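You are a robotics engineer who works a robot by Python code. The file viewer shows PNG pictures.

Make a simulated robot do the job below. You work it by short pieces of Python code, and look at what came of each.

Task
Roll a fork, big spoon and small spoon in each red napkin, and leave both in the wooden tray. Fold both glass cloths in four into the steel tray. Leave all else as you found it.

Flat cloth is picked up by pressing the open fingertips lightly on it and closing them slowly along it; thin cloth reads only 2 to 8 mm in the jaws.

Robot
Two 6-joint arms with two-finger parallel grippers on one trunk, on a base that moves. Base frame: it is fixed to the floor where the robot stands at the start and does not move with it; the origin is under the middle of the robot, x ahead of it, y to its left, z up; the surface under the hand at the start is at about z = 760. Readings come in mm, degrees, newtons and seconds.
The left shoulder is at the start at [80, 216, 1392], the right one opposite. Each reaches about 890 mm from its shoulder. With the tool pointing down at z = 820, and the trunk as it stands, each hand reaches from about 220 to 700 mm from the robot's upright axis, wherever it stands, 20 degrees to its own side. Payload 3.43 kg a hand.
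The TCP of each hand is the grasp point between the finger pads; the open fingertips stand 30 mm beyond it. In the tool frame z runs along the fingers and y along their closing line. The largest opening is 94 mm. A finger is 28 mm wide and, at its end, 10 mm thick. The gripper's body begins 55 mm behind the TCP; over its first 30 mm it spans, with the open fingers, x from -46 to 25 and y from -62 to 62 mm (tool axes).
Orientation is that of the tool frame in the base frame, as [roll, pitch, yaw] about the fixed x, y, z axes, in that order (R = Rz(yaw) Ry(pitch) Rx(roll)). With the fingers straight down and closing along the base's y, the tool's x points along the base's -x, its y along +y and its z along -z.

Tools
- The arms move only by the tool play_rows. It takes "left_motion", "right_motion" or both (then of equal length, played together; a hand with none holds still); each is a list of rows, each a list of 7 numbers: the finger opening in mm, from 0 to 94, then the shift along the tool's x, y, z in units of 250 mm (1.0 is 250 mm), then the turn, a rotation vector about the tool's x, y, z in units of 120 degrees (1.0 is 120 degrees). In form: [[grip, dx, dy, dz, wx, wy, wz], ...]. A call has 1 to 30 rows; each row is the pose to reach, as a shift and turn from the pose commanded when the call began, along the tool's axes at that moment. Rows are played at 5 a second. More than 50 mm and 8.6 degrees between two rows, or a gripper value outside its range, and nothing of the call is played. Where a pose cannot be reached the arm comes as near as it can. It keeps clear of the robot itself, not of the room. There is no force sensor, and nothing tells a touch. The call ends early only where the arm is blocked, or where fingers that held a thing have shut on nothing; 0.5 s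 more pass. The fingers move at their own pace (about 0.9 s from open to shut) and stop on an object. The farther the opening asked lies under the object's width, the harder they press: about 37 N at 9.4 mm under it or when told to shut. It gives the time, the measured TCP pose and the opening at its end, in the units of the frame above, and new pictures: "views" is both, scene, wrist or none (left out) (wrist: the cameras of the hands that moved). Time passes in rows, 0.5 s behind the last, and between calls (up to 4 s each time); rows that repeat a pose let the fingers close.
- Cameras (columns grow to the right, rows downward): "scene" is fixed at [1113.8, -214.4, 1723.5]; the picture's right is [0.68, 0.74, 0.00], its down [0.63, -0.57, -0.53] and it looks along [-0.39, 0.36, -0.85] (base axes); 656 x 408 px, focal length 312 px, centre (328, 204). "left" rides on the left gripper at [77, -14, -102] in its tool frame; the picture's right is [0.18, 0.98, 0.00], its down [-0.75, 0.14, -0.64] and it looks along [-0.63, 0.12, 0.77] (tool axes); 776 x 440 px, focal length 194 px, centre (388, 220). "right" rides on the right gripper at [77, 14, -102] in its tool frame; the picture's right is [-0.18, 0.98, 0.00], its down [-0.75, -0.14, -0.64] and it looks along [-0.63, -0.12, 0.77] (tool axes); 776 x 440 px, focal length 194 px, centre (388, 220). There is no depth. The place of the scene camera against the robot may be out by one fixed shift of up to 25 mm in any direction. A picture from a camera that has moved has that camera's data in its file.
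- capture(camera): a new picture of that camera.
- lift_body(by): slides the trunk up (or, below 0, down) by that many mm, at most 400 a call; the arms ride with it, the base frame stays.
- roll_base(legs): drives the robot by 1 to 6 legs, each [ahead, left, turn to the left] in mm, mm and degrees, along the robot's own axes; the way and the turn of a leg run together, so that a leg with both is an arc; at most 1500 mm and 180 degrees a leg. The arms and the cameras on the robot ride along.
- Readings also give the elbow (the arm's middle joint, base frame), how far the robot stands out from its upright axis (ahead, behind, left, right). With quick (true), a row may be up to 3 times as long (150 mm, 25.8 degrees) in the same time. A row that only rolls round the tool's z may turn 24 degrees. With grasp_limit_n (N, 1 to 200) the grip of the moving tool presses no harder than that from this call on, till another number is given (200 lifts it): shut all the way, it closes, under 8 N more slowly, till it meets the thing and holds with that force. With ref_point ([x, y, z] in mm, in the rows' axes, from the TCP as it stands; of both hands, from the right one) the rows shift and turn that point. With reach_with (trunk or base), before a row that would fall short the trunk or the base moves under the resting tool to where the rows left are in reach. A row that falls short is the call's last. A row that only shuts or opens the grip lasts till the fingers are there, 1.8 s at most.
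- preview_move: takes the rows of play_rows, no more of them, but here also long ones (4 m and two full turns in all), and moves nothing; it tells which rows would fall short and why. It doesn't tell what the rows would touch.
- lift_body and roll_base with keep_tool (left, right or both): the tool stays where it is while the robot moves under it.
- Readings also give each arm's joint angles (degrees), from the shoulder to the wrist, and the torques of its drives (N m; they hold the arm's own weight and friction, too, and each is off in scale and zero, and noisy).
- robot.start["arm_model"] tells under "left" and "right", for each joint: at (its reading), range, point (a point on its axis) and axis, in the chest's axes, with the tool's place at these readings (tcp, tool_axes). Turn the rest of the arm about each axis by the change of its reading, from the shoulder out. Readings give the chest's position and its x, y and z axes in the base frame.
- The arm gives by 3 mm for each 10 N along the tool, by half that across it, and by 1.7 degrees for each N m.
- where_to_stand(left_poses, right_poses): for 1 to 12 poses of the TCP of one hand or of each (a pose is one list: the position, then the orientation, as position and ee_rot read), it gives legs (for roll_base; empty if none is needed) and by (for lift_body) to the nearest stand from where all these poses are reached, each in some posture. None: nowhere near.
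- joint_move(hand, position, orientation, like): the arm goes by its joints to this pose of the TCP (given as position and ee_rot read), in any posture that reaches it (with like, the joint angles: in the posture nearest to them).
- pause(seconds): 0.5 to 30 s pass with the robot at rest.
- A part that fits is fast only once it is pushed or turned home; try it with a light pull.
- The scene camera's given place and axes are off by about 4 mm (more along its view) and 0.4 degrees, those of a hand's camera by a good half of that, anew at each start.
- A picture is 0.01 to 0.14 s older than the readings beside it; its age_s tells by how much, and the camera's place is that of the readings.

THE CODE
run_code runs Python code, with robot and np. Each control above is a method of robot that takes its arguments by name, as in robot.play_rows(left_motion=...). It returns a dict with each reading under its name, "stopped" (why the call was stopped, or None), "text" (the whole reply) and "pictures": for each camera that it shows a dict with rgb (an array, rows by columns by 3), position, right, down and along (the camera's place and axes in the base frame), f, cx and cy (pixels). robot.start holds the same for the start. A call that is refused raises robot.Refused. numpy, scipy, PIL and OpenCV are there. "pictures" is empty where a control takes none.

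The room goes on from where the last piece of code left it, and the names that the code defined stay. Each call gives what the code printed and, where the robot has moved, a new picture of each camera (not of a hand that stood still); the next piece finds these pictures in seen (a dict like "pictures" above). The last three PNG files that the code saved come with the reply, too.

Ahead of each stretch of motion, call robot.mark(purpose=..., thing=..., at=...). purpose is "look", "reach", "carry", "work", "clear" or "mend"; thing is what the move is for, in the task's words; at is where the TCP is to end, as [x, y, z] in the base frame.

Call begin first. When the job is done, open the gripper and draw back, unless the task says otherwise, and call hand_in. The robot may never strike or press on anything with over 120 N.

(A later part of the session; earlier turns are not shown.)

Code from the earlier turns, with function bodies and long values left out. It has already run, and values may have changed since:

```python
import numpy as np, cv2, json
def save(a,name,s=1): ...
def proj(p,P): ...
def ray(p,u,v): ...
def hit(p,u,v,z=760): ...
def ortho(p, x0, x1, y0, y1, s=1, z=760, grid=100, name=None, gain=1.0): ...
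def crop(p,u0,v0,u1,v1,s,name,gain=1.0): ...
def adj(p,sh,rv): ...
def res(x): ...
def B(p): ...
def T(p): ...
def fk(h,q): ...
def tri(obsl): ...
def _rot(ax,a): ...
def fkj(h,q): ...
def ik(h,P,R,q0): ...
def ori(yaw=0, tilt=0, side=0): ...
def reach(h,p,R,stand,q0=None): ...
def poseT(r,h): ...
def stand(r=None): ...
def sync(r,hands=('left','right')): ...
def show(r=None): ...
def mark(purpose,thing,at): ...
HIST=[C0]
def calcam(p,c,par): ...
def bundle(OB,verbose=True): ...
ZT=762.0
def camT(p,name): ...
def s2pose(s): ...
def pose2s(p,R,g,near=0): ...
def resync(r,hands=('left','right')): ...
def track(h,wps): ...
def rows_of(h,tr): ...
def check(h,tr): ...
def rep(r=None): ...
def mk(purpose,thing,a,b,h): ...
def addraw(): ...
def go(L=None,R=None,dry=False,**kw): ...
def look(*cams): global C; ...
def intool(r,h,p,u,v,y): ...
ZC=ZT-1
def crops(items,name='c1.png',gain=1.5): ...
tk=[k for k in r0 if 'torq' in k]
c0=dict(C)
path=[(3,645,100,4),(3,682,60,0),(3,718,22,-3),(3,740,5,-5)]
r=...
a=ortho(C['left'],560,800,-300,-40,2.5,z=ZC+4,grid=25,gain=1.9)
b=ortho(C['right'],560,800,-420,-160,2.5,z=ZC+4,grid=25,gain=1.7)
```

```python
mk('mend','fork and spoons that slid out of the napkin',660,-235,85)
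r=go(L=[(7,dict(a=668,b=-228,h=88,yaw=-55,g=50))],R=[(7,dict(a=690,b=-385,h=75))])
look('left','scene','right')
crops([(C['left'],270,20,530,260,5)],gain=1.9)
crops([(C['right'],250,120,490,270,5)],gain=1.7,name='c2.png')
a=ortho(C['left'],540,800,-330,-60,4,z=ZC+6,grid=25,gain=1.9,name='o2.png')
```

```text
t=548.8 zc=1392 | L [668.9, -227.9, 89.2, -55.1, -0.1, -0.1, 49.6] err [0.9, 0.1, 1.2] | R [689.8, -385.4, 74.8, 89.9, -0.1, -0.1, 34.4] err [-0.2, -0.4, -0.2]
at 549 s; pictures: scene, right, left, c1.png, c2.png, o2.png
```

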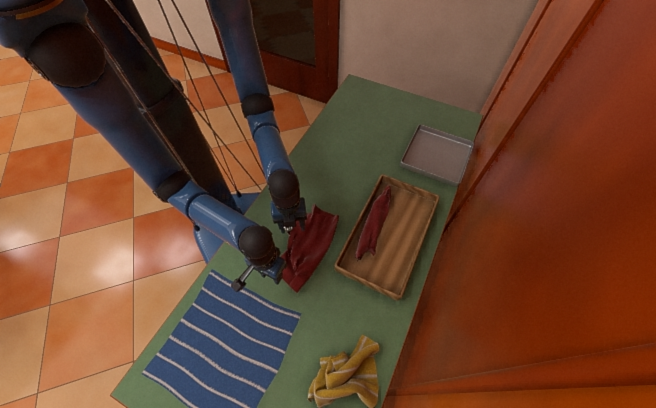

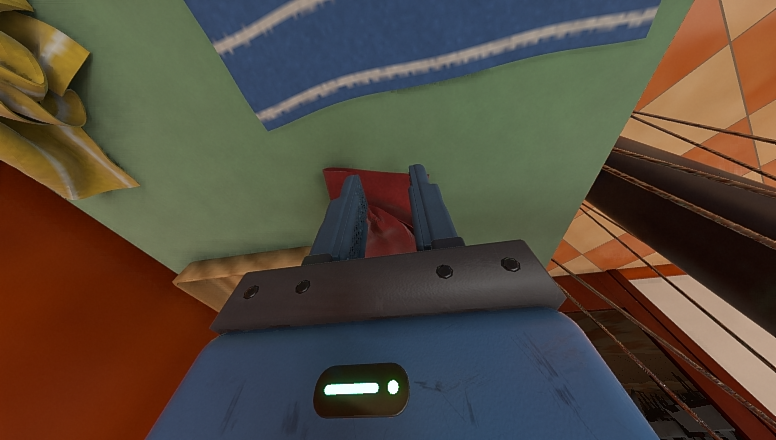

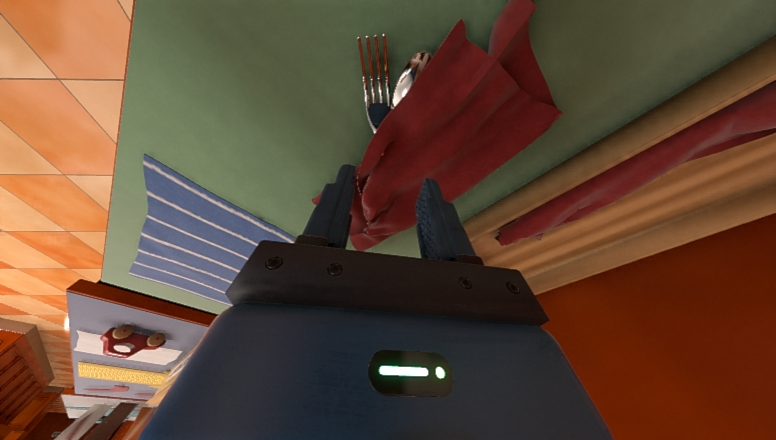

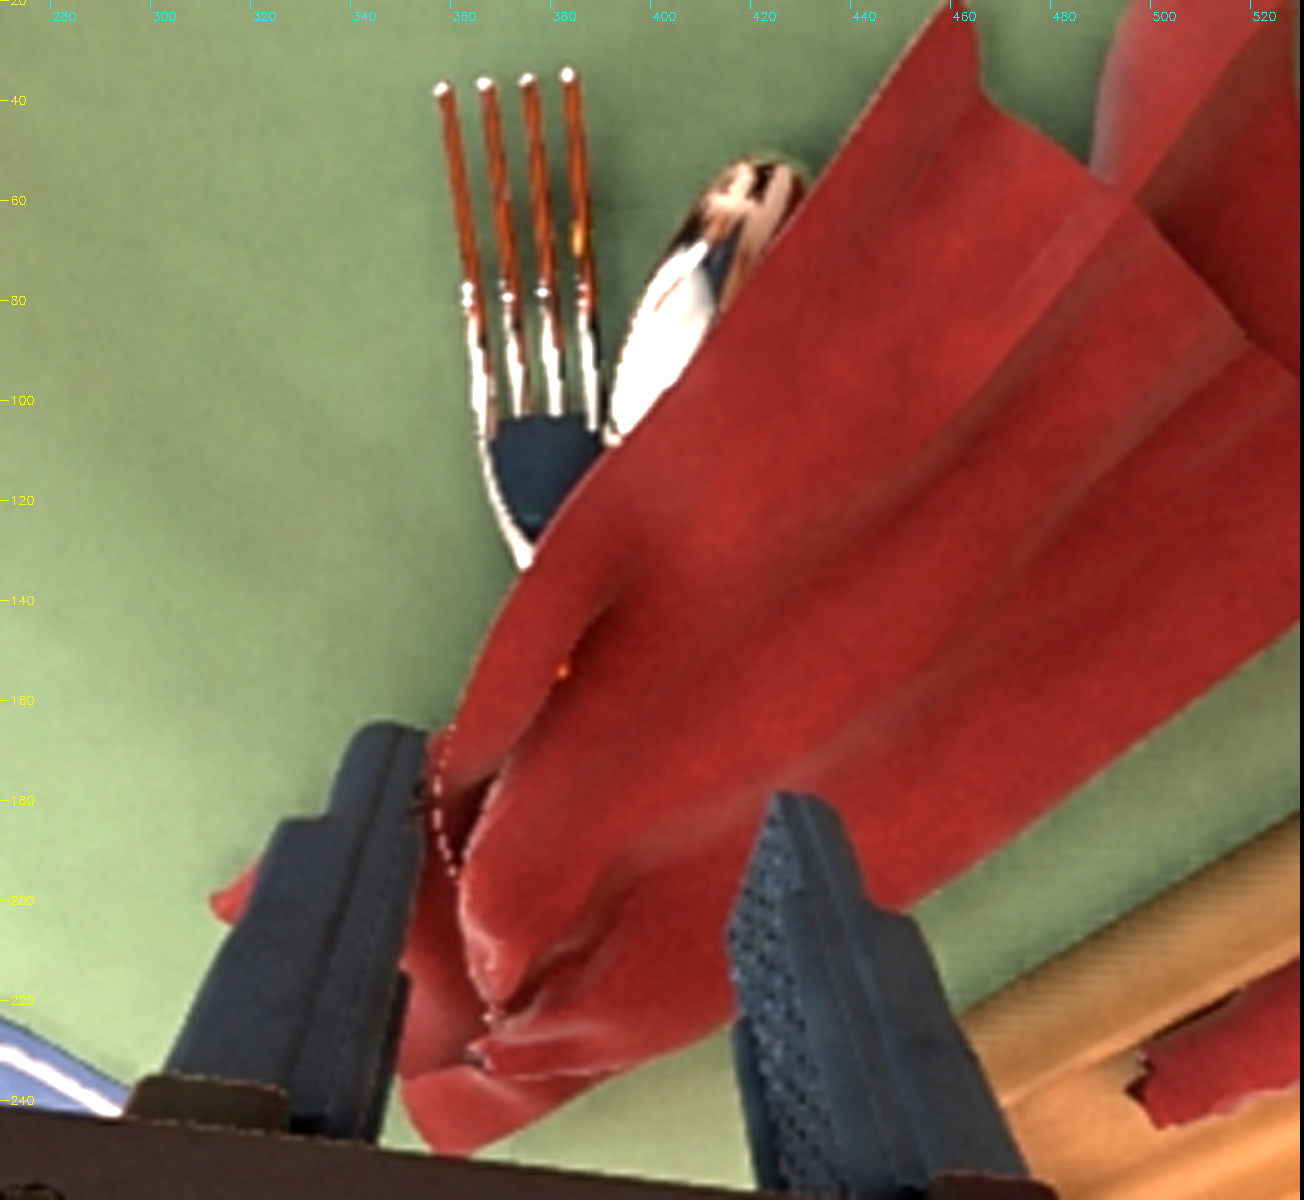

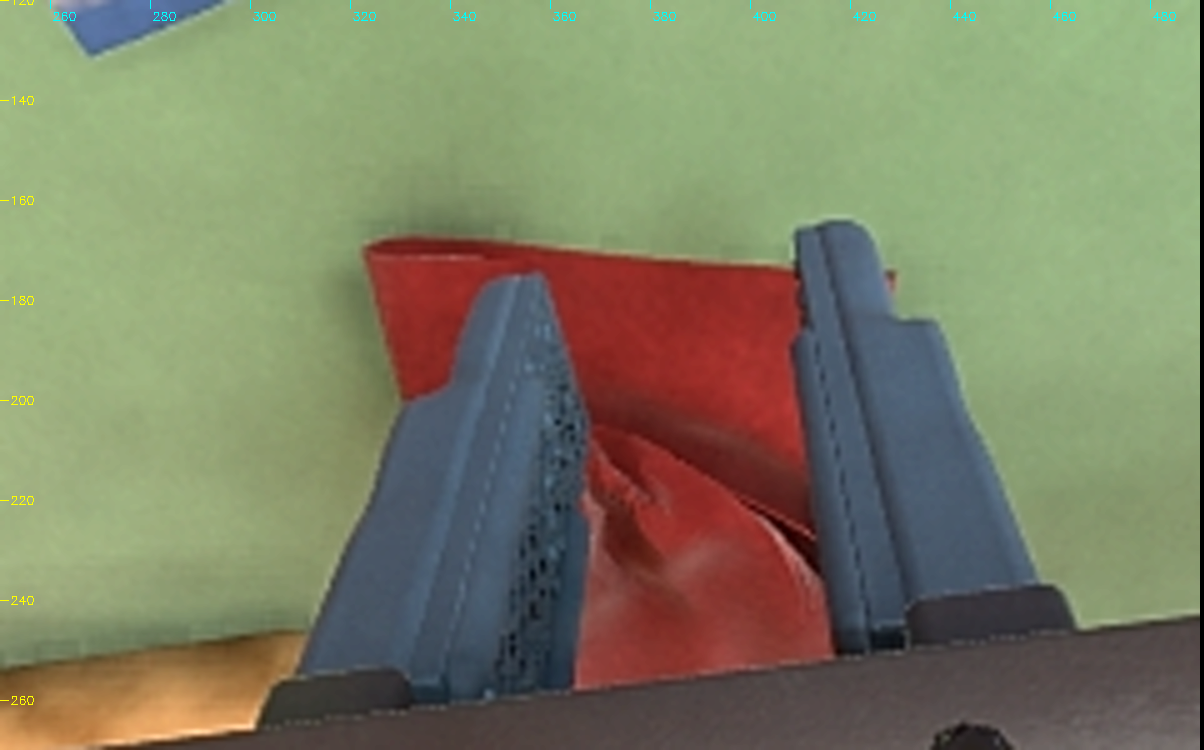

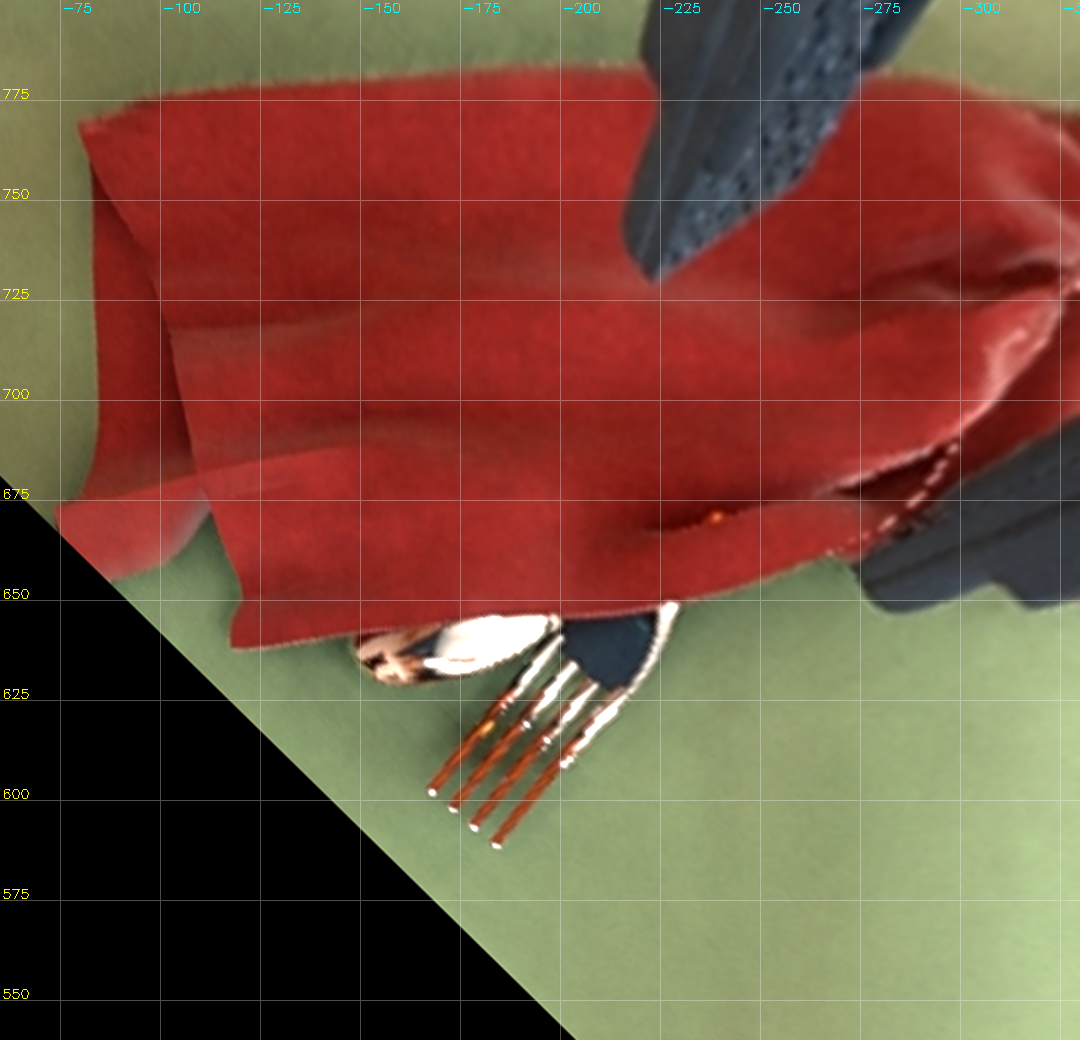

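```python
mk('mend','second red napkin, top corner',655,-128,-3)
r=go(L=[(6,dict(a=655,b=-128,h=30,yaw=-90,g=25)),(3,dict(h=-3.3))])
r=go(L=[(2,dict(g=0))],grasp_limit_n=200)
assert r['left_grip_width']>1
mk('mend','second red napkin, turn the top layer back',790,-165,45)
r=go(L=[(4,dict(a=675,b=-130,h=55)),(3,dict(a=725,b=-145,h=82)),(4,dict(a=790,b=-168,h=50,tilt=0))])
look('left','scene','right')
crops([(C['left'],130,60,430,270,4)],gain=1.9)
crops([(C['scene'],250,190,360,305,9)],gain=1.7,name='c2.png')
a=ortho(C['left'],560,830,-330,-60,3.5,z=ZC+6,grid=25,gain=1.9,name='o2.png')
```

```text
t=551.0 zc=1392 | L [655.4, -128.2, 0.0, -89.8, 0.3, -0.2, 24.4] err [0.4, -0.2, 3.3] | R [689.1, -385.1, 75.1, 89.9, -0.0, -0.1, 34.4] err [-0.9, -0.1, 0.1]
t=556.9 zc=1392 | L [657.2, -128.9, -0.1, -89.9, 0.3, -0.1, 3.7] err [2.2, -0.9, 3.2] | R [689.6, -385.3, 74.8, 89.9, -0.0, -0.1, 34.4] err [-0.4, -0.3, -0.2]
t=559.6 zc=1392 | L [791.3, -168.0, 51.0, -89.9, 0.1, -0.1, 1.5] err [1.3, 0.0, 1.0] | R [689.8, -385.2, 74.6, 89.9, -0.1, -0.1, 34.4] err [-0.2, -0.2, -0.4]
at 560 s; pictures: scene, left, c1.png, c2.png, o2.png
```

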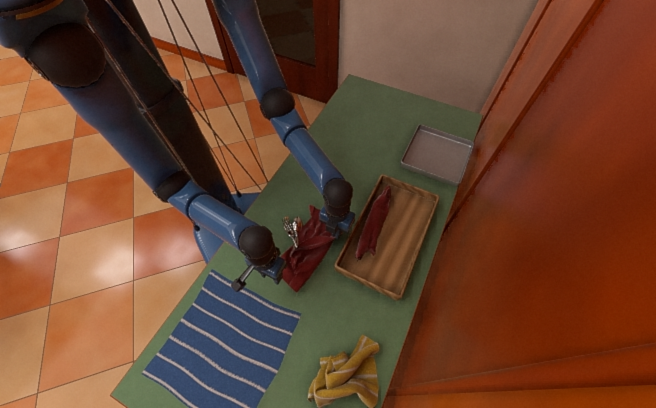

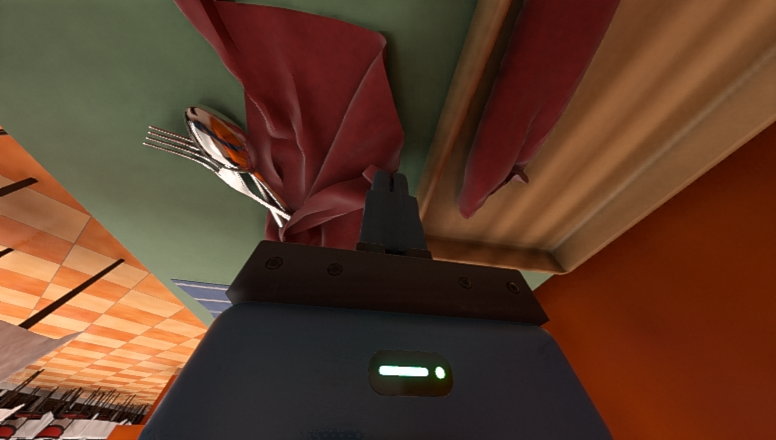

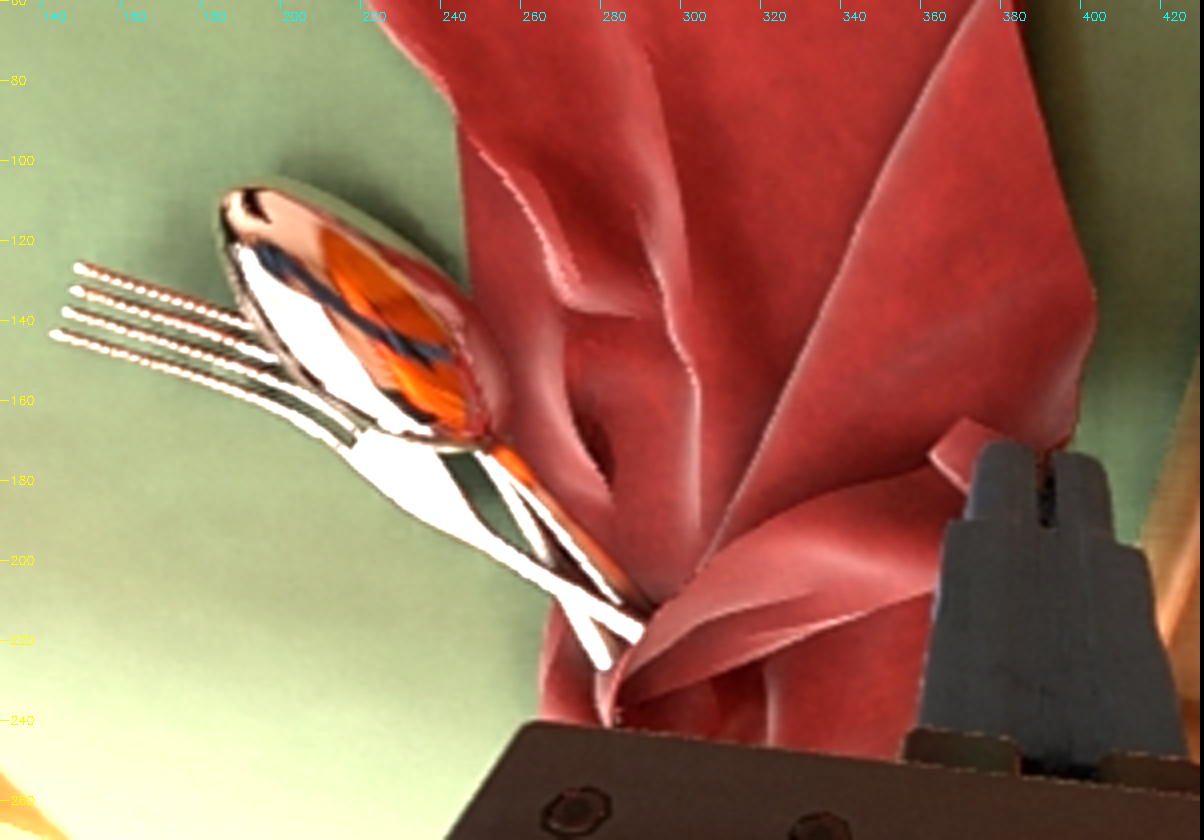

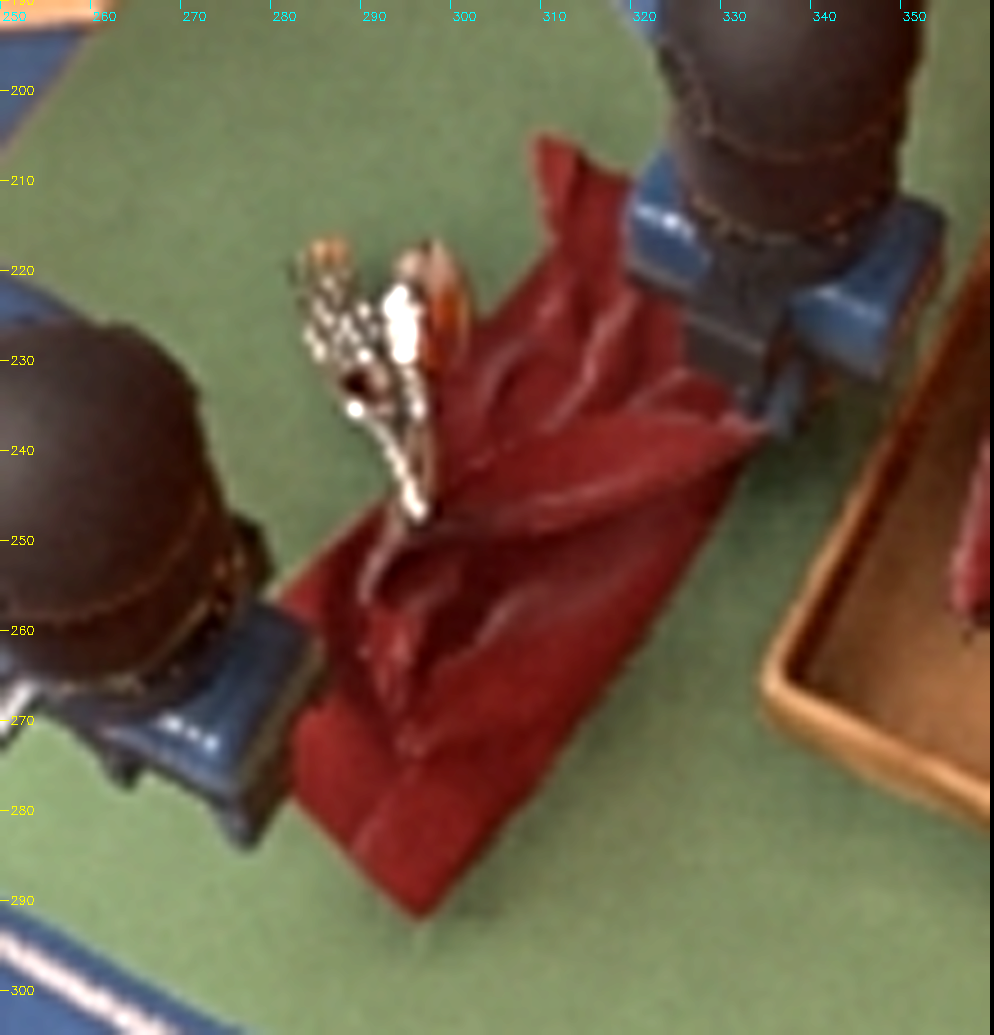

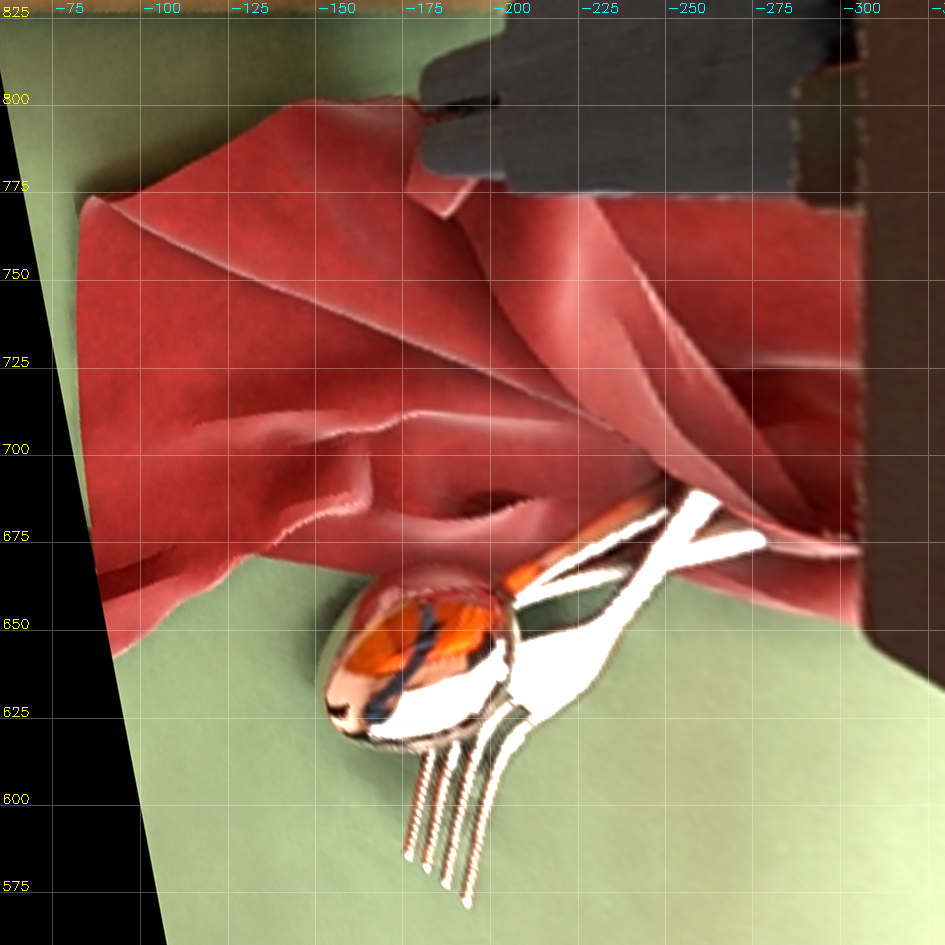

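```python
mk('mend','fork, out of the napkin',665,-240,70)
r=go(L=[(3,dict(a=796,h=30)),(1,dict(g=16)),(2,dict(h=62,a=790)),(7,dict(a=680,b=-250,h=72,yaw=-55,g=30))],R=[(6,dict()),(7,dict(b=-420,a=680))])
look('left','scene','right')
crops([(C['left'],300,0,480,220,5)],gain=1.5)
a=ortho(C['left'],570,760,-310,-120,5.5,z=ZC+10,grid=25,gain=1.5,name='o2.png')
```

```text
t=562.9 zc=1392 | L [680.4, -249.7, 72.7, -55.0, 0.2, 0.1, 29.6] err [0.4, 0.3, 0.7] | R [680.1, -420.2, 75.1, 89.9, -0.1, -0.1, 34.4] err [0.1, -0.2, 0.1]
at 563 s; pictures: scene, right, left, c1.png, o2.png
```

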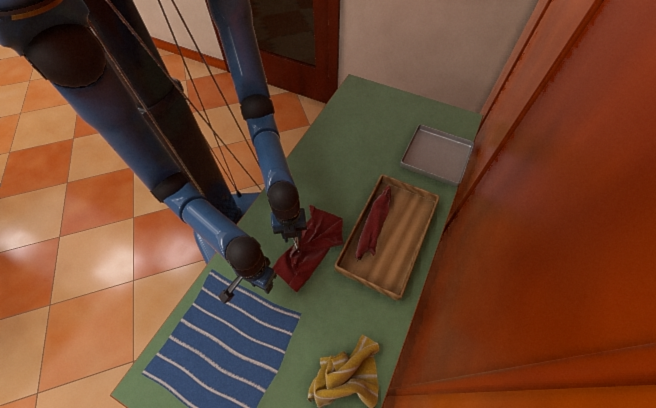

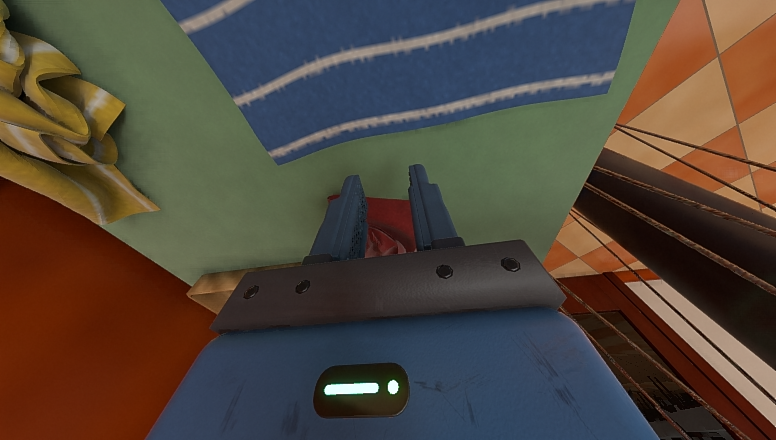

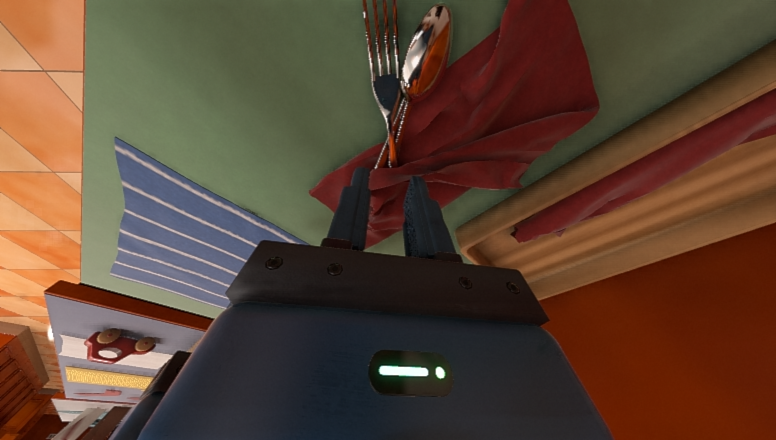

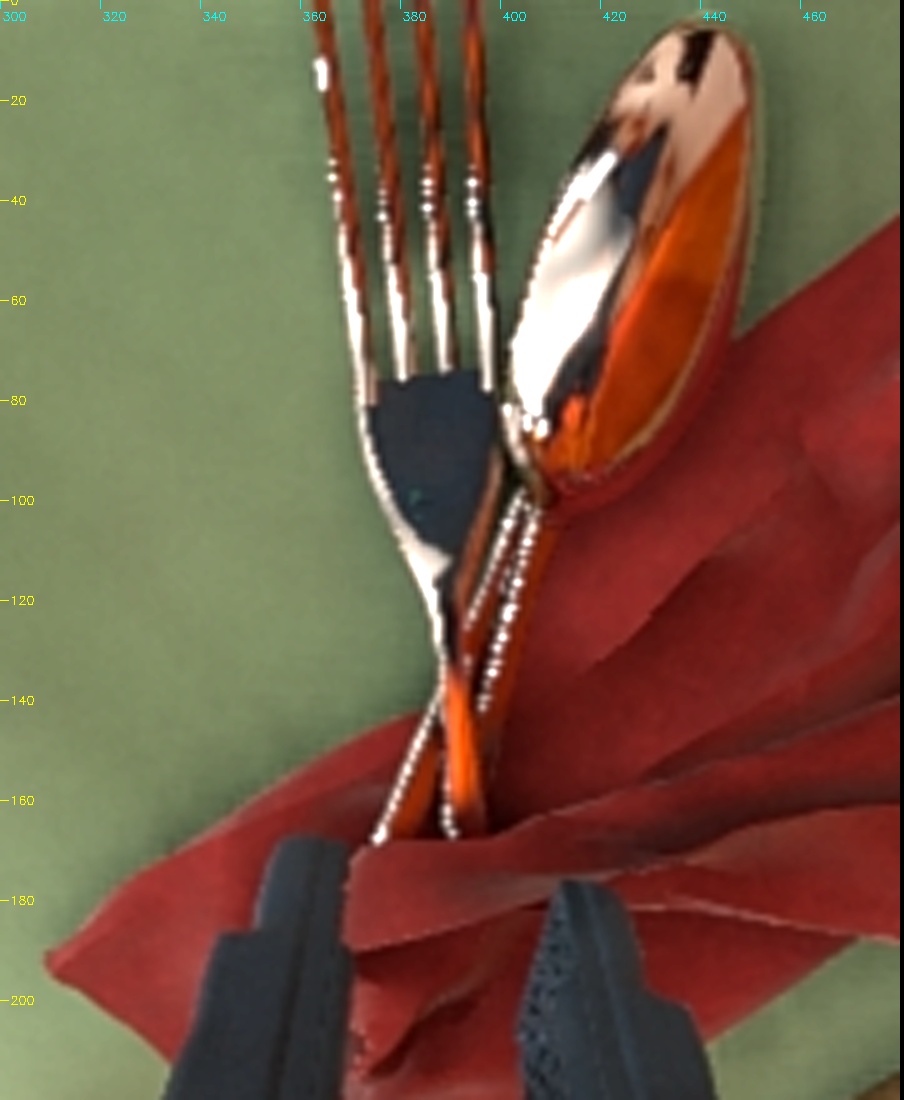

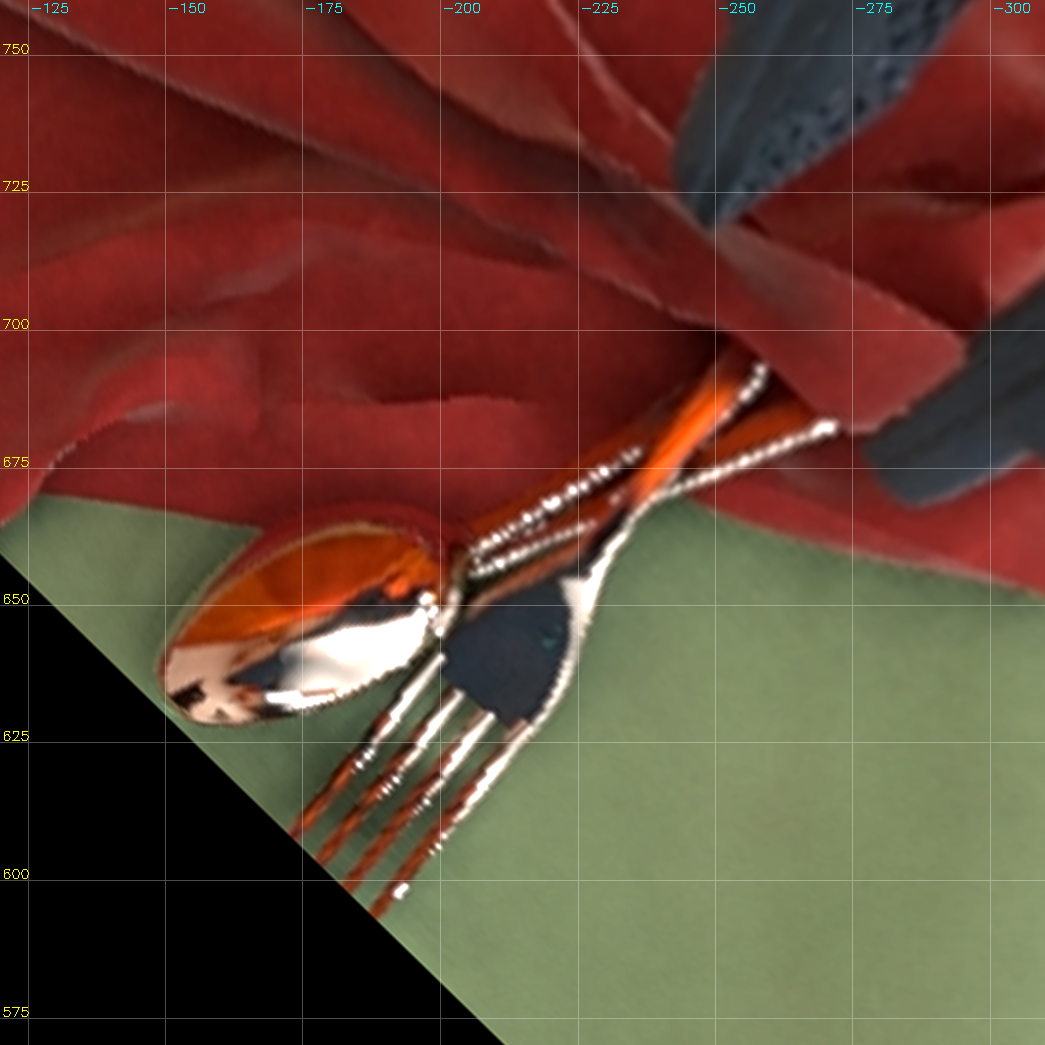

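```python
P0=HIST[-2]['left']; P1=C['left']; print(np.round(P0['position']),np.round(P1['position']))
ims=[]
for hh in (4,10,16):
    a=ortho(P0,620,710,-290,-180,4.5,z=ZT+hh,grid=0,gain=1.0); b=ortho(P1,620,710,-290,-180,4.5,z=ZT+hh,grid=0,gain=1.5)
    ims.append(np.vstack([a,b,np.dstack([a[...,1],b[...,0],b[...,0]])]))
save(np.hstack(ims),'o1.png')
```

```text
[775. -93. 946.] [ 624. -198.  968.]
at 563 s; pictures: o1.png
```

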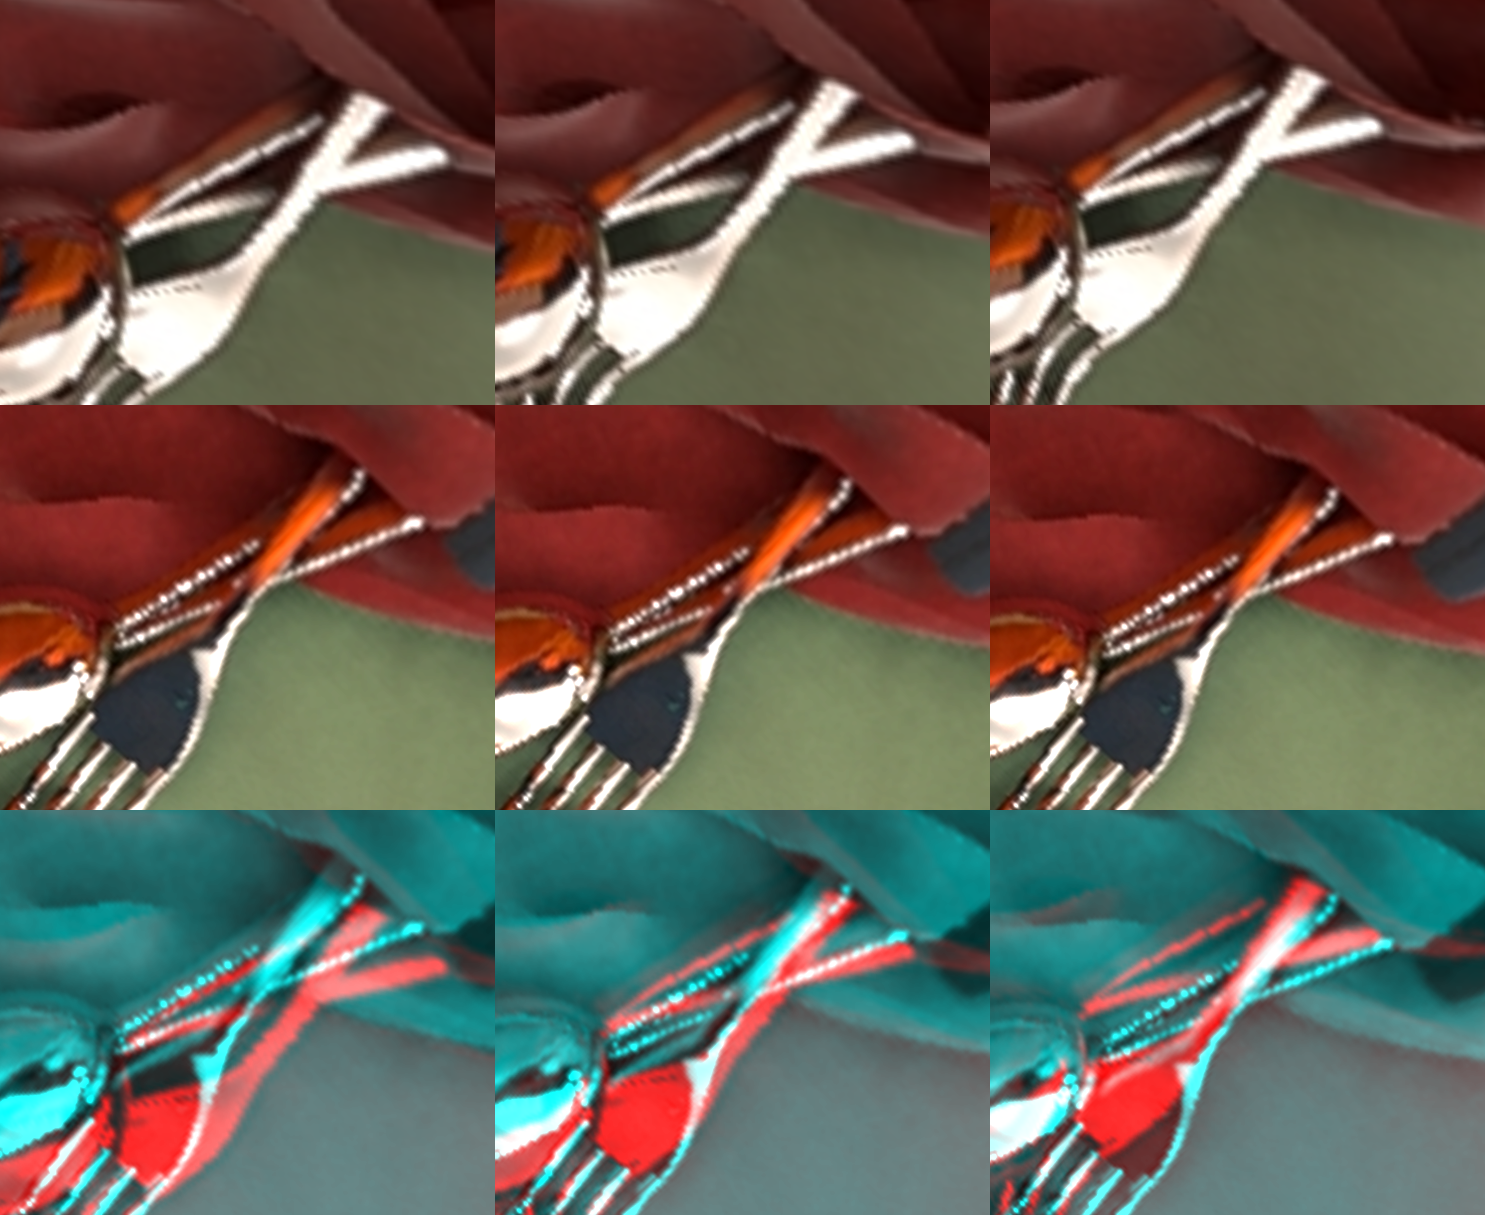

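```python
mk('mend','fork, out of the napkin',674,-238,8.5)
r=go(L=[(4,dict(a=674,b=-238,h=28,yaw=-40,g=22)),(3,dict(h=8.5))])
r=go(L=[(1,dict(g=0))],grasp_limit_n=25)
look('left'); c0=C['left']
assert r['left_grip_width']>3
r=go(L=[(3,dict(a=660,b=-226,h=17)),(6,dict(a=592,b=-170,h=26))])
for k in tk: print(k,np.round(r[k],2))
look('left','scene','right')
crops([(c0,300,0,500,240,3),(C['left'],300,0,500,240,3)],gain=1.5)
crops([(C['scene'],240,180,360,305,8)],gain=1.7,name='c2.png')
```

```text
t=564.7 zc=1392 | L [674.6, -238.1, 9.4, -39.8, 0.1, 0.1, 21.5] err [0.6, -0.1, 0.9] | R [680.1, -420.2, 75.1, 89.9, -0.0, -0.1, 34.4] err [0.1, -0.2, 0.1]
t=566.1 zc=1392 | L [674.9, -237.7, 9.7, -39.8, -0.0, 0.0, 0.0] err [0.9, 0.3, 1.2] | R [680.1, -420.2, 75.1, 89.9, -0.0, -0.1, 34.4] err [0.1, -0.2, 0.1]
Traceback (most recent call last):
  File "code142", line 5, in <module>
    assert r['left_grip_width']>3
           ^^^^^^^^^^^^^^^^^^^^^^
AssertionError
at 566 s; pictures: scene, left
```

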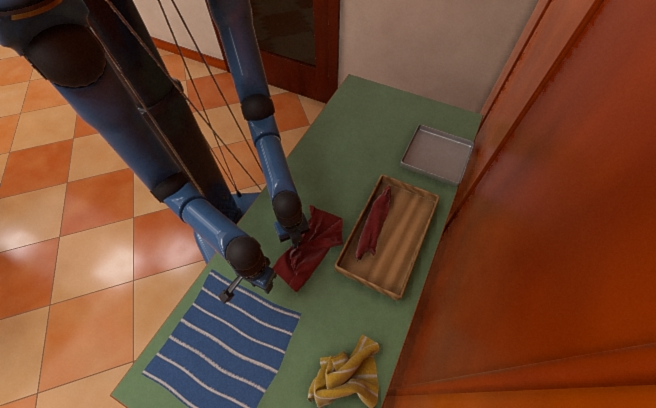

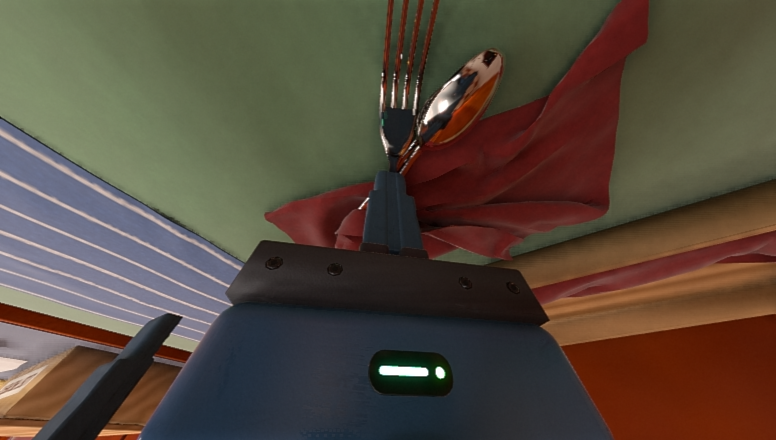

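```python
mk('mend','fork, by the tines',607,-186,3)
r=go(L=[(3,dict(h=36,g=14,a=668,b=-233)),(4,dict(a=622,b=-198,h=45,g=31))])
look('left')
a=ortho(C['left'],560,700,-260,-120,6,z=ZC+14,grid=25,gain=1.5,name='o2.png')
```

```text
t=567.9 zc=1392 | L [622.8, -198.1, 45.8, -39.8, 0.2, -0.2, 30.7] err [0.8, -0.1, 0.8] | R [680.0, -420.0, 75.3, 89.9, -0.0, -0.1, 34.4] err [0.0, -0.0, 0.3]
at 568 s; pictures: scene, left, o2.png
```

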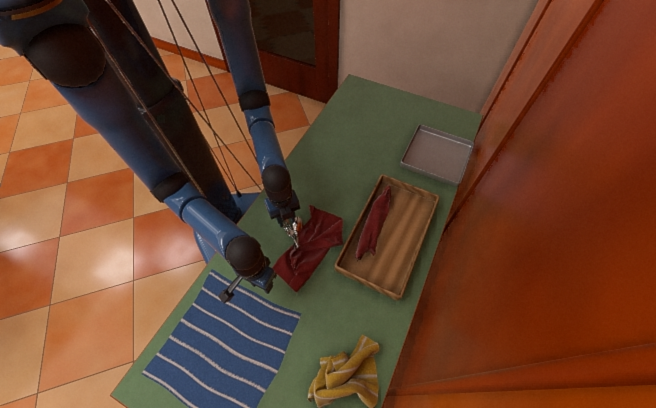

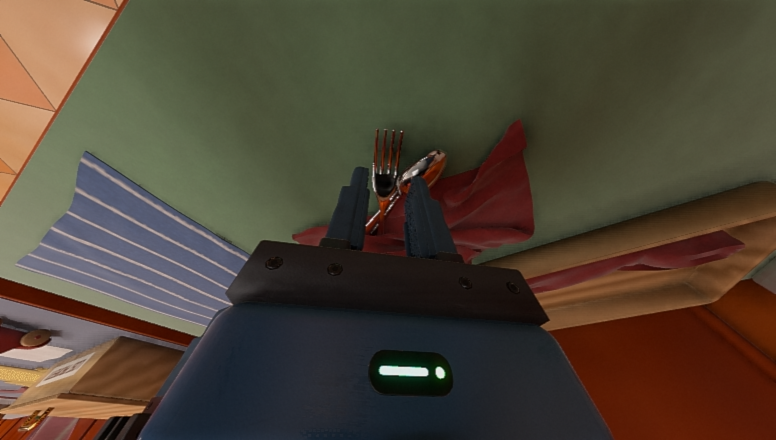

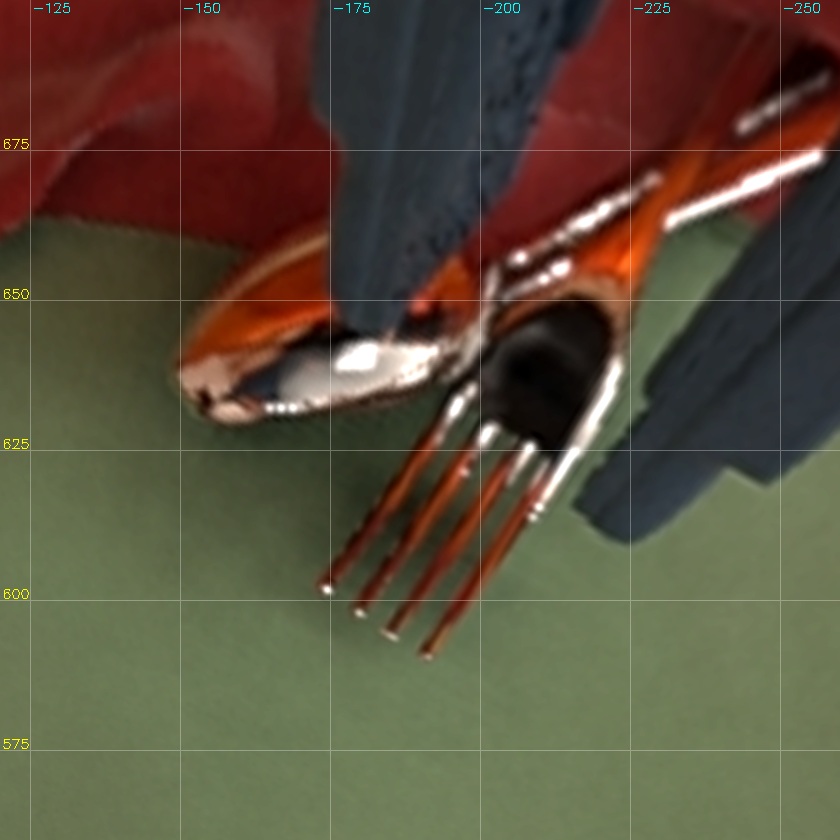

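```python
r=go(L=[(3,dict(a=607,b=-191,h=22,yaw=-35.5)),(2,dict(h=2))])
r=go(L=[(1,dict(g=0))],grasp_limit_n=30)
assert r['left_grip_width']>15
mk('mend','fork, out of the napkin',515,-125,24)
r=go(L=[(3,dict(a=594,b=-182,h=10)),(6,dict(a=518,b=-128,h=22))])
for k in tk: print(k,np.round(r[k],2))
look('left','scene','right')
crops([(C['left'],300,100,500,260,4)],gain=1.5)
crops([(C['scene'],230,180,360,305,8)],gain=1.7,name='c2.png')
```

```text
t=569.2 zc=1392 | L [607.9, -191.4, 2.6, -35.4, 0.1, 0.0, 30.7] err [0.9, -0.4, 0.6] | R [680.1, -420.2, 75.1, 89.9, -0.0, -0.1, 34.4] err [0.1, -0.2, 0.1]
t=570.1 zc=1392 | L [607.9, -190.6, 2.6, -35.3, 0.1, 0.0, 22.9] err [0.9, 0.4, 0.6] | R [680.0, -420.0, 75.2, 89.9, -0.0, -0.1, 34.4] err [0.0, -0.0, 0.2]
t=572.2 zc=1392 | L [518.3, -128.3, 23.2, -35.4, 0.1, 0.0, 22.9] err [0.3, -0.3, 1.2] | R [680.0, -420.0, 75.2, 89.9, -0.0, -0.1, 34.4] err [0.0, -0.0, 0.2]
left_joint torques [ 1.4   7.82  1.04  8.48  0.15 -0.09  0.25]
right_joint torques [-0.1   9.78 -1.77  6.77  0.11 -0.12 -0.06]
at 572 s; pictures: scene, left, c1.png, c2.png
```

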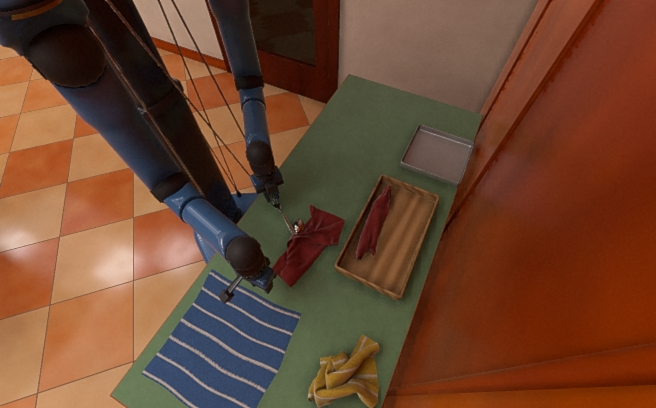

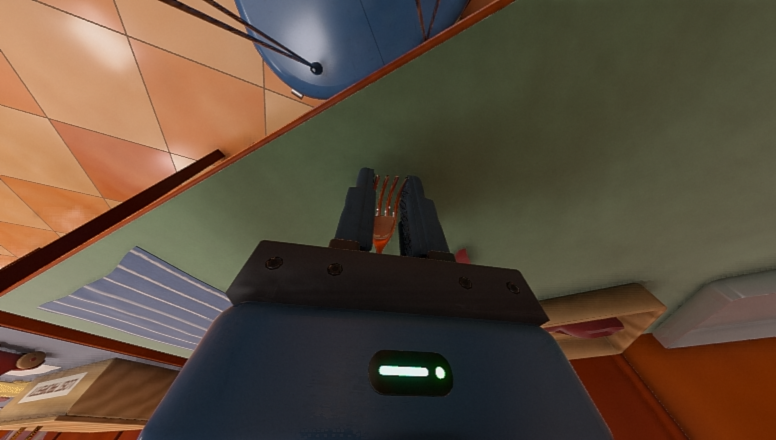

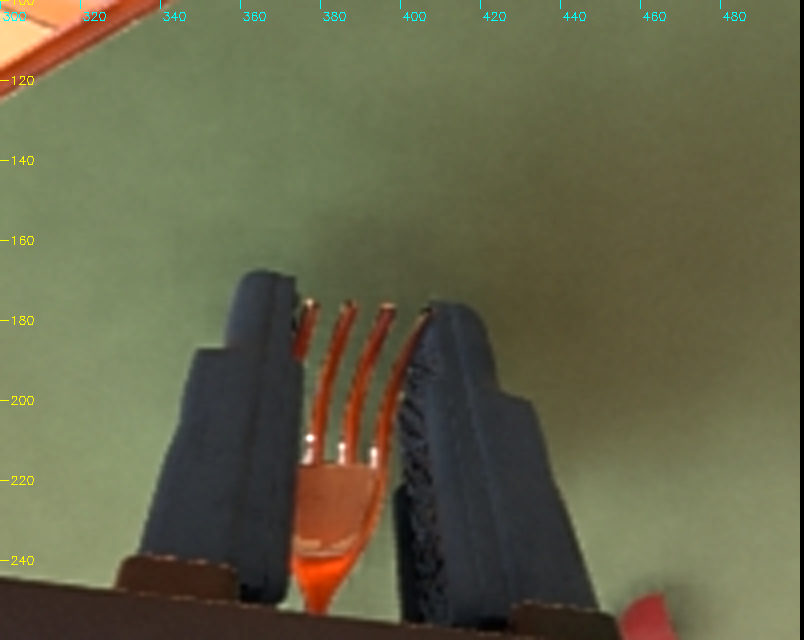

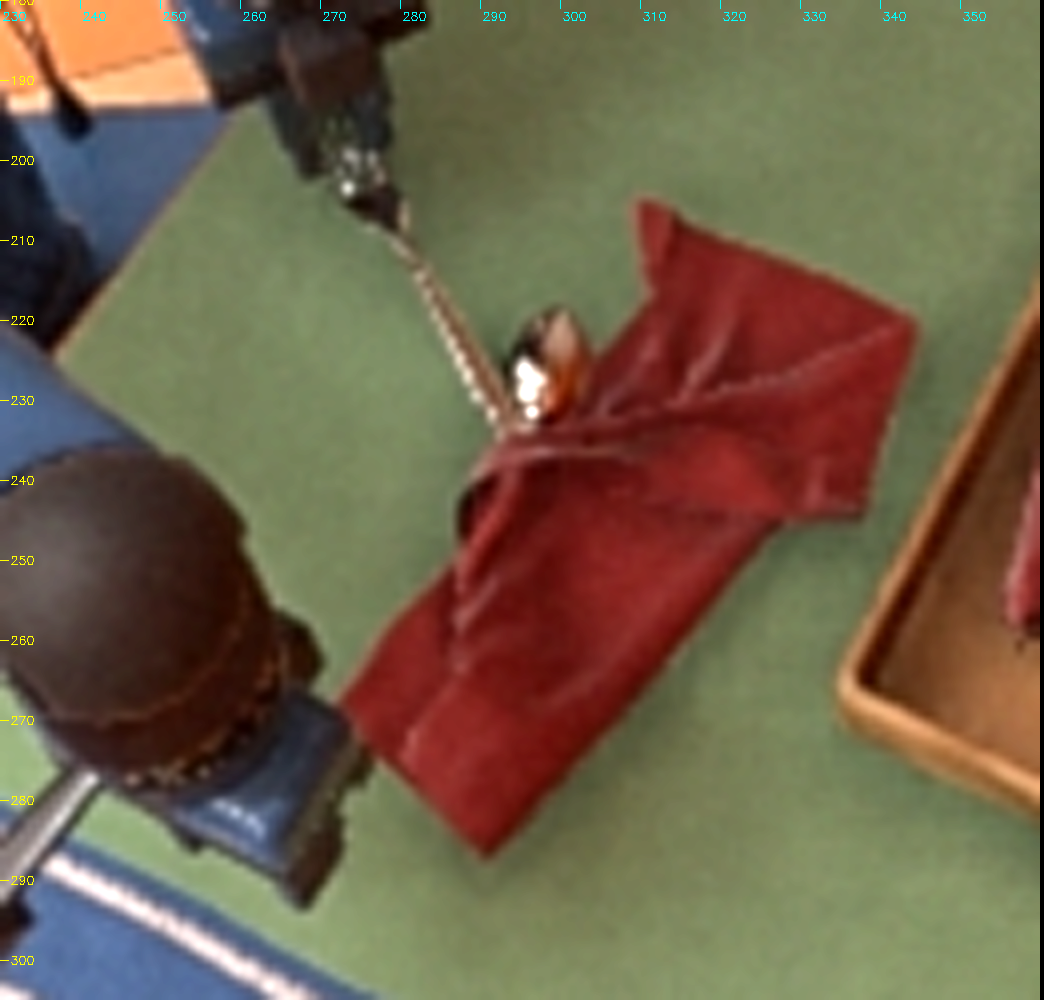

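```python
mk('mend','fork, out of the napkin',490,-85,24)
r=go(L=[(5,dict(a=488,b=-88,h=22,yaw=-42))])
for k in tk: print(k,np.round(r[k],2))
look('left','scene','right')
crops([(C['scene'],230,170,360,305,8)],gain=1.7,name='c2.png')
crops([(C['right'],300,160,480,270,6)],gain=1.5)
```

```text
t=573.7 zc=1392 | L [488.3, -88.6, 22.7, -41.8, -0.0, 0.0, 22.9] err [0.3, -0.6, 0.7] | R [679.9, -420.0, 75.3, 89.9, -0.0, -0.1, 34.4] err [-0.1, 0.0, 0.3]
left_joint torques [ 2.35  5.15  0.73  8.74  0.05 -0.02  0.29]
right_joint torques [-0.26 10.65 -1.24  6.79  0.11 -0.13 -0.08]
at 574 s; pictures: scene, left, c2.png, c1.png
```

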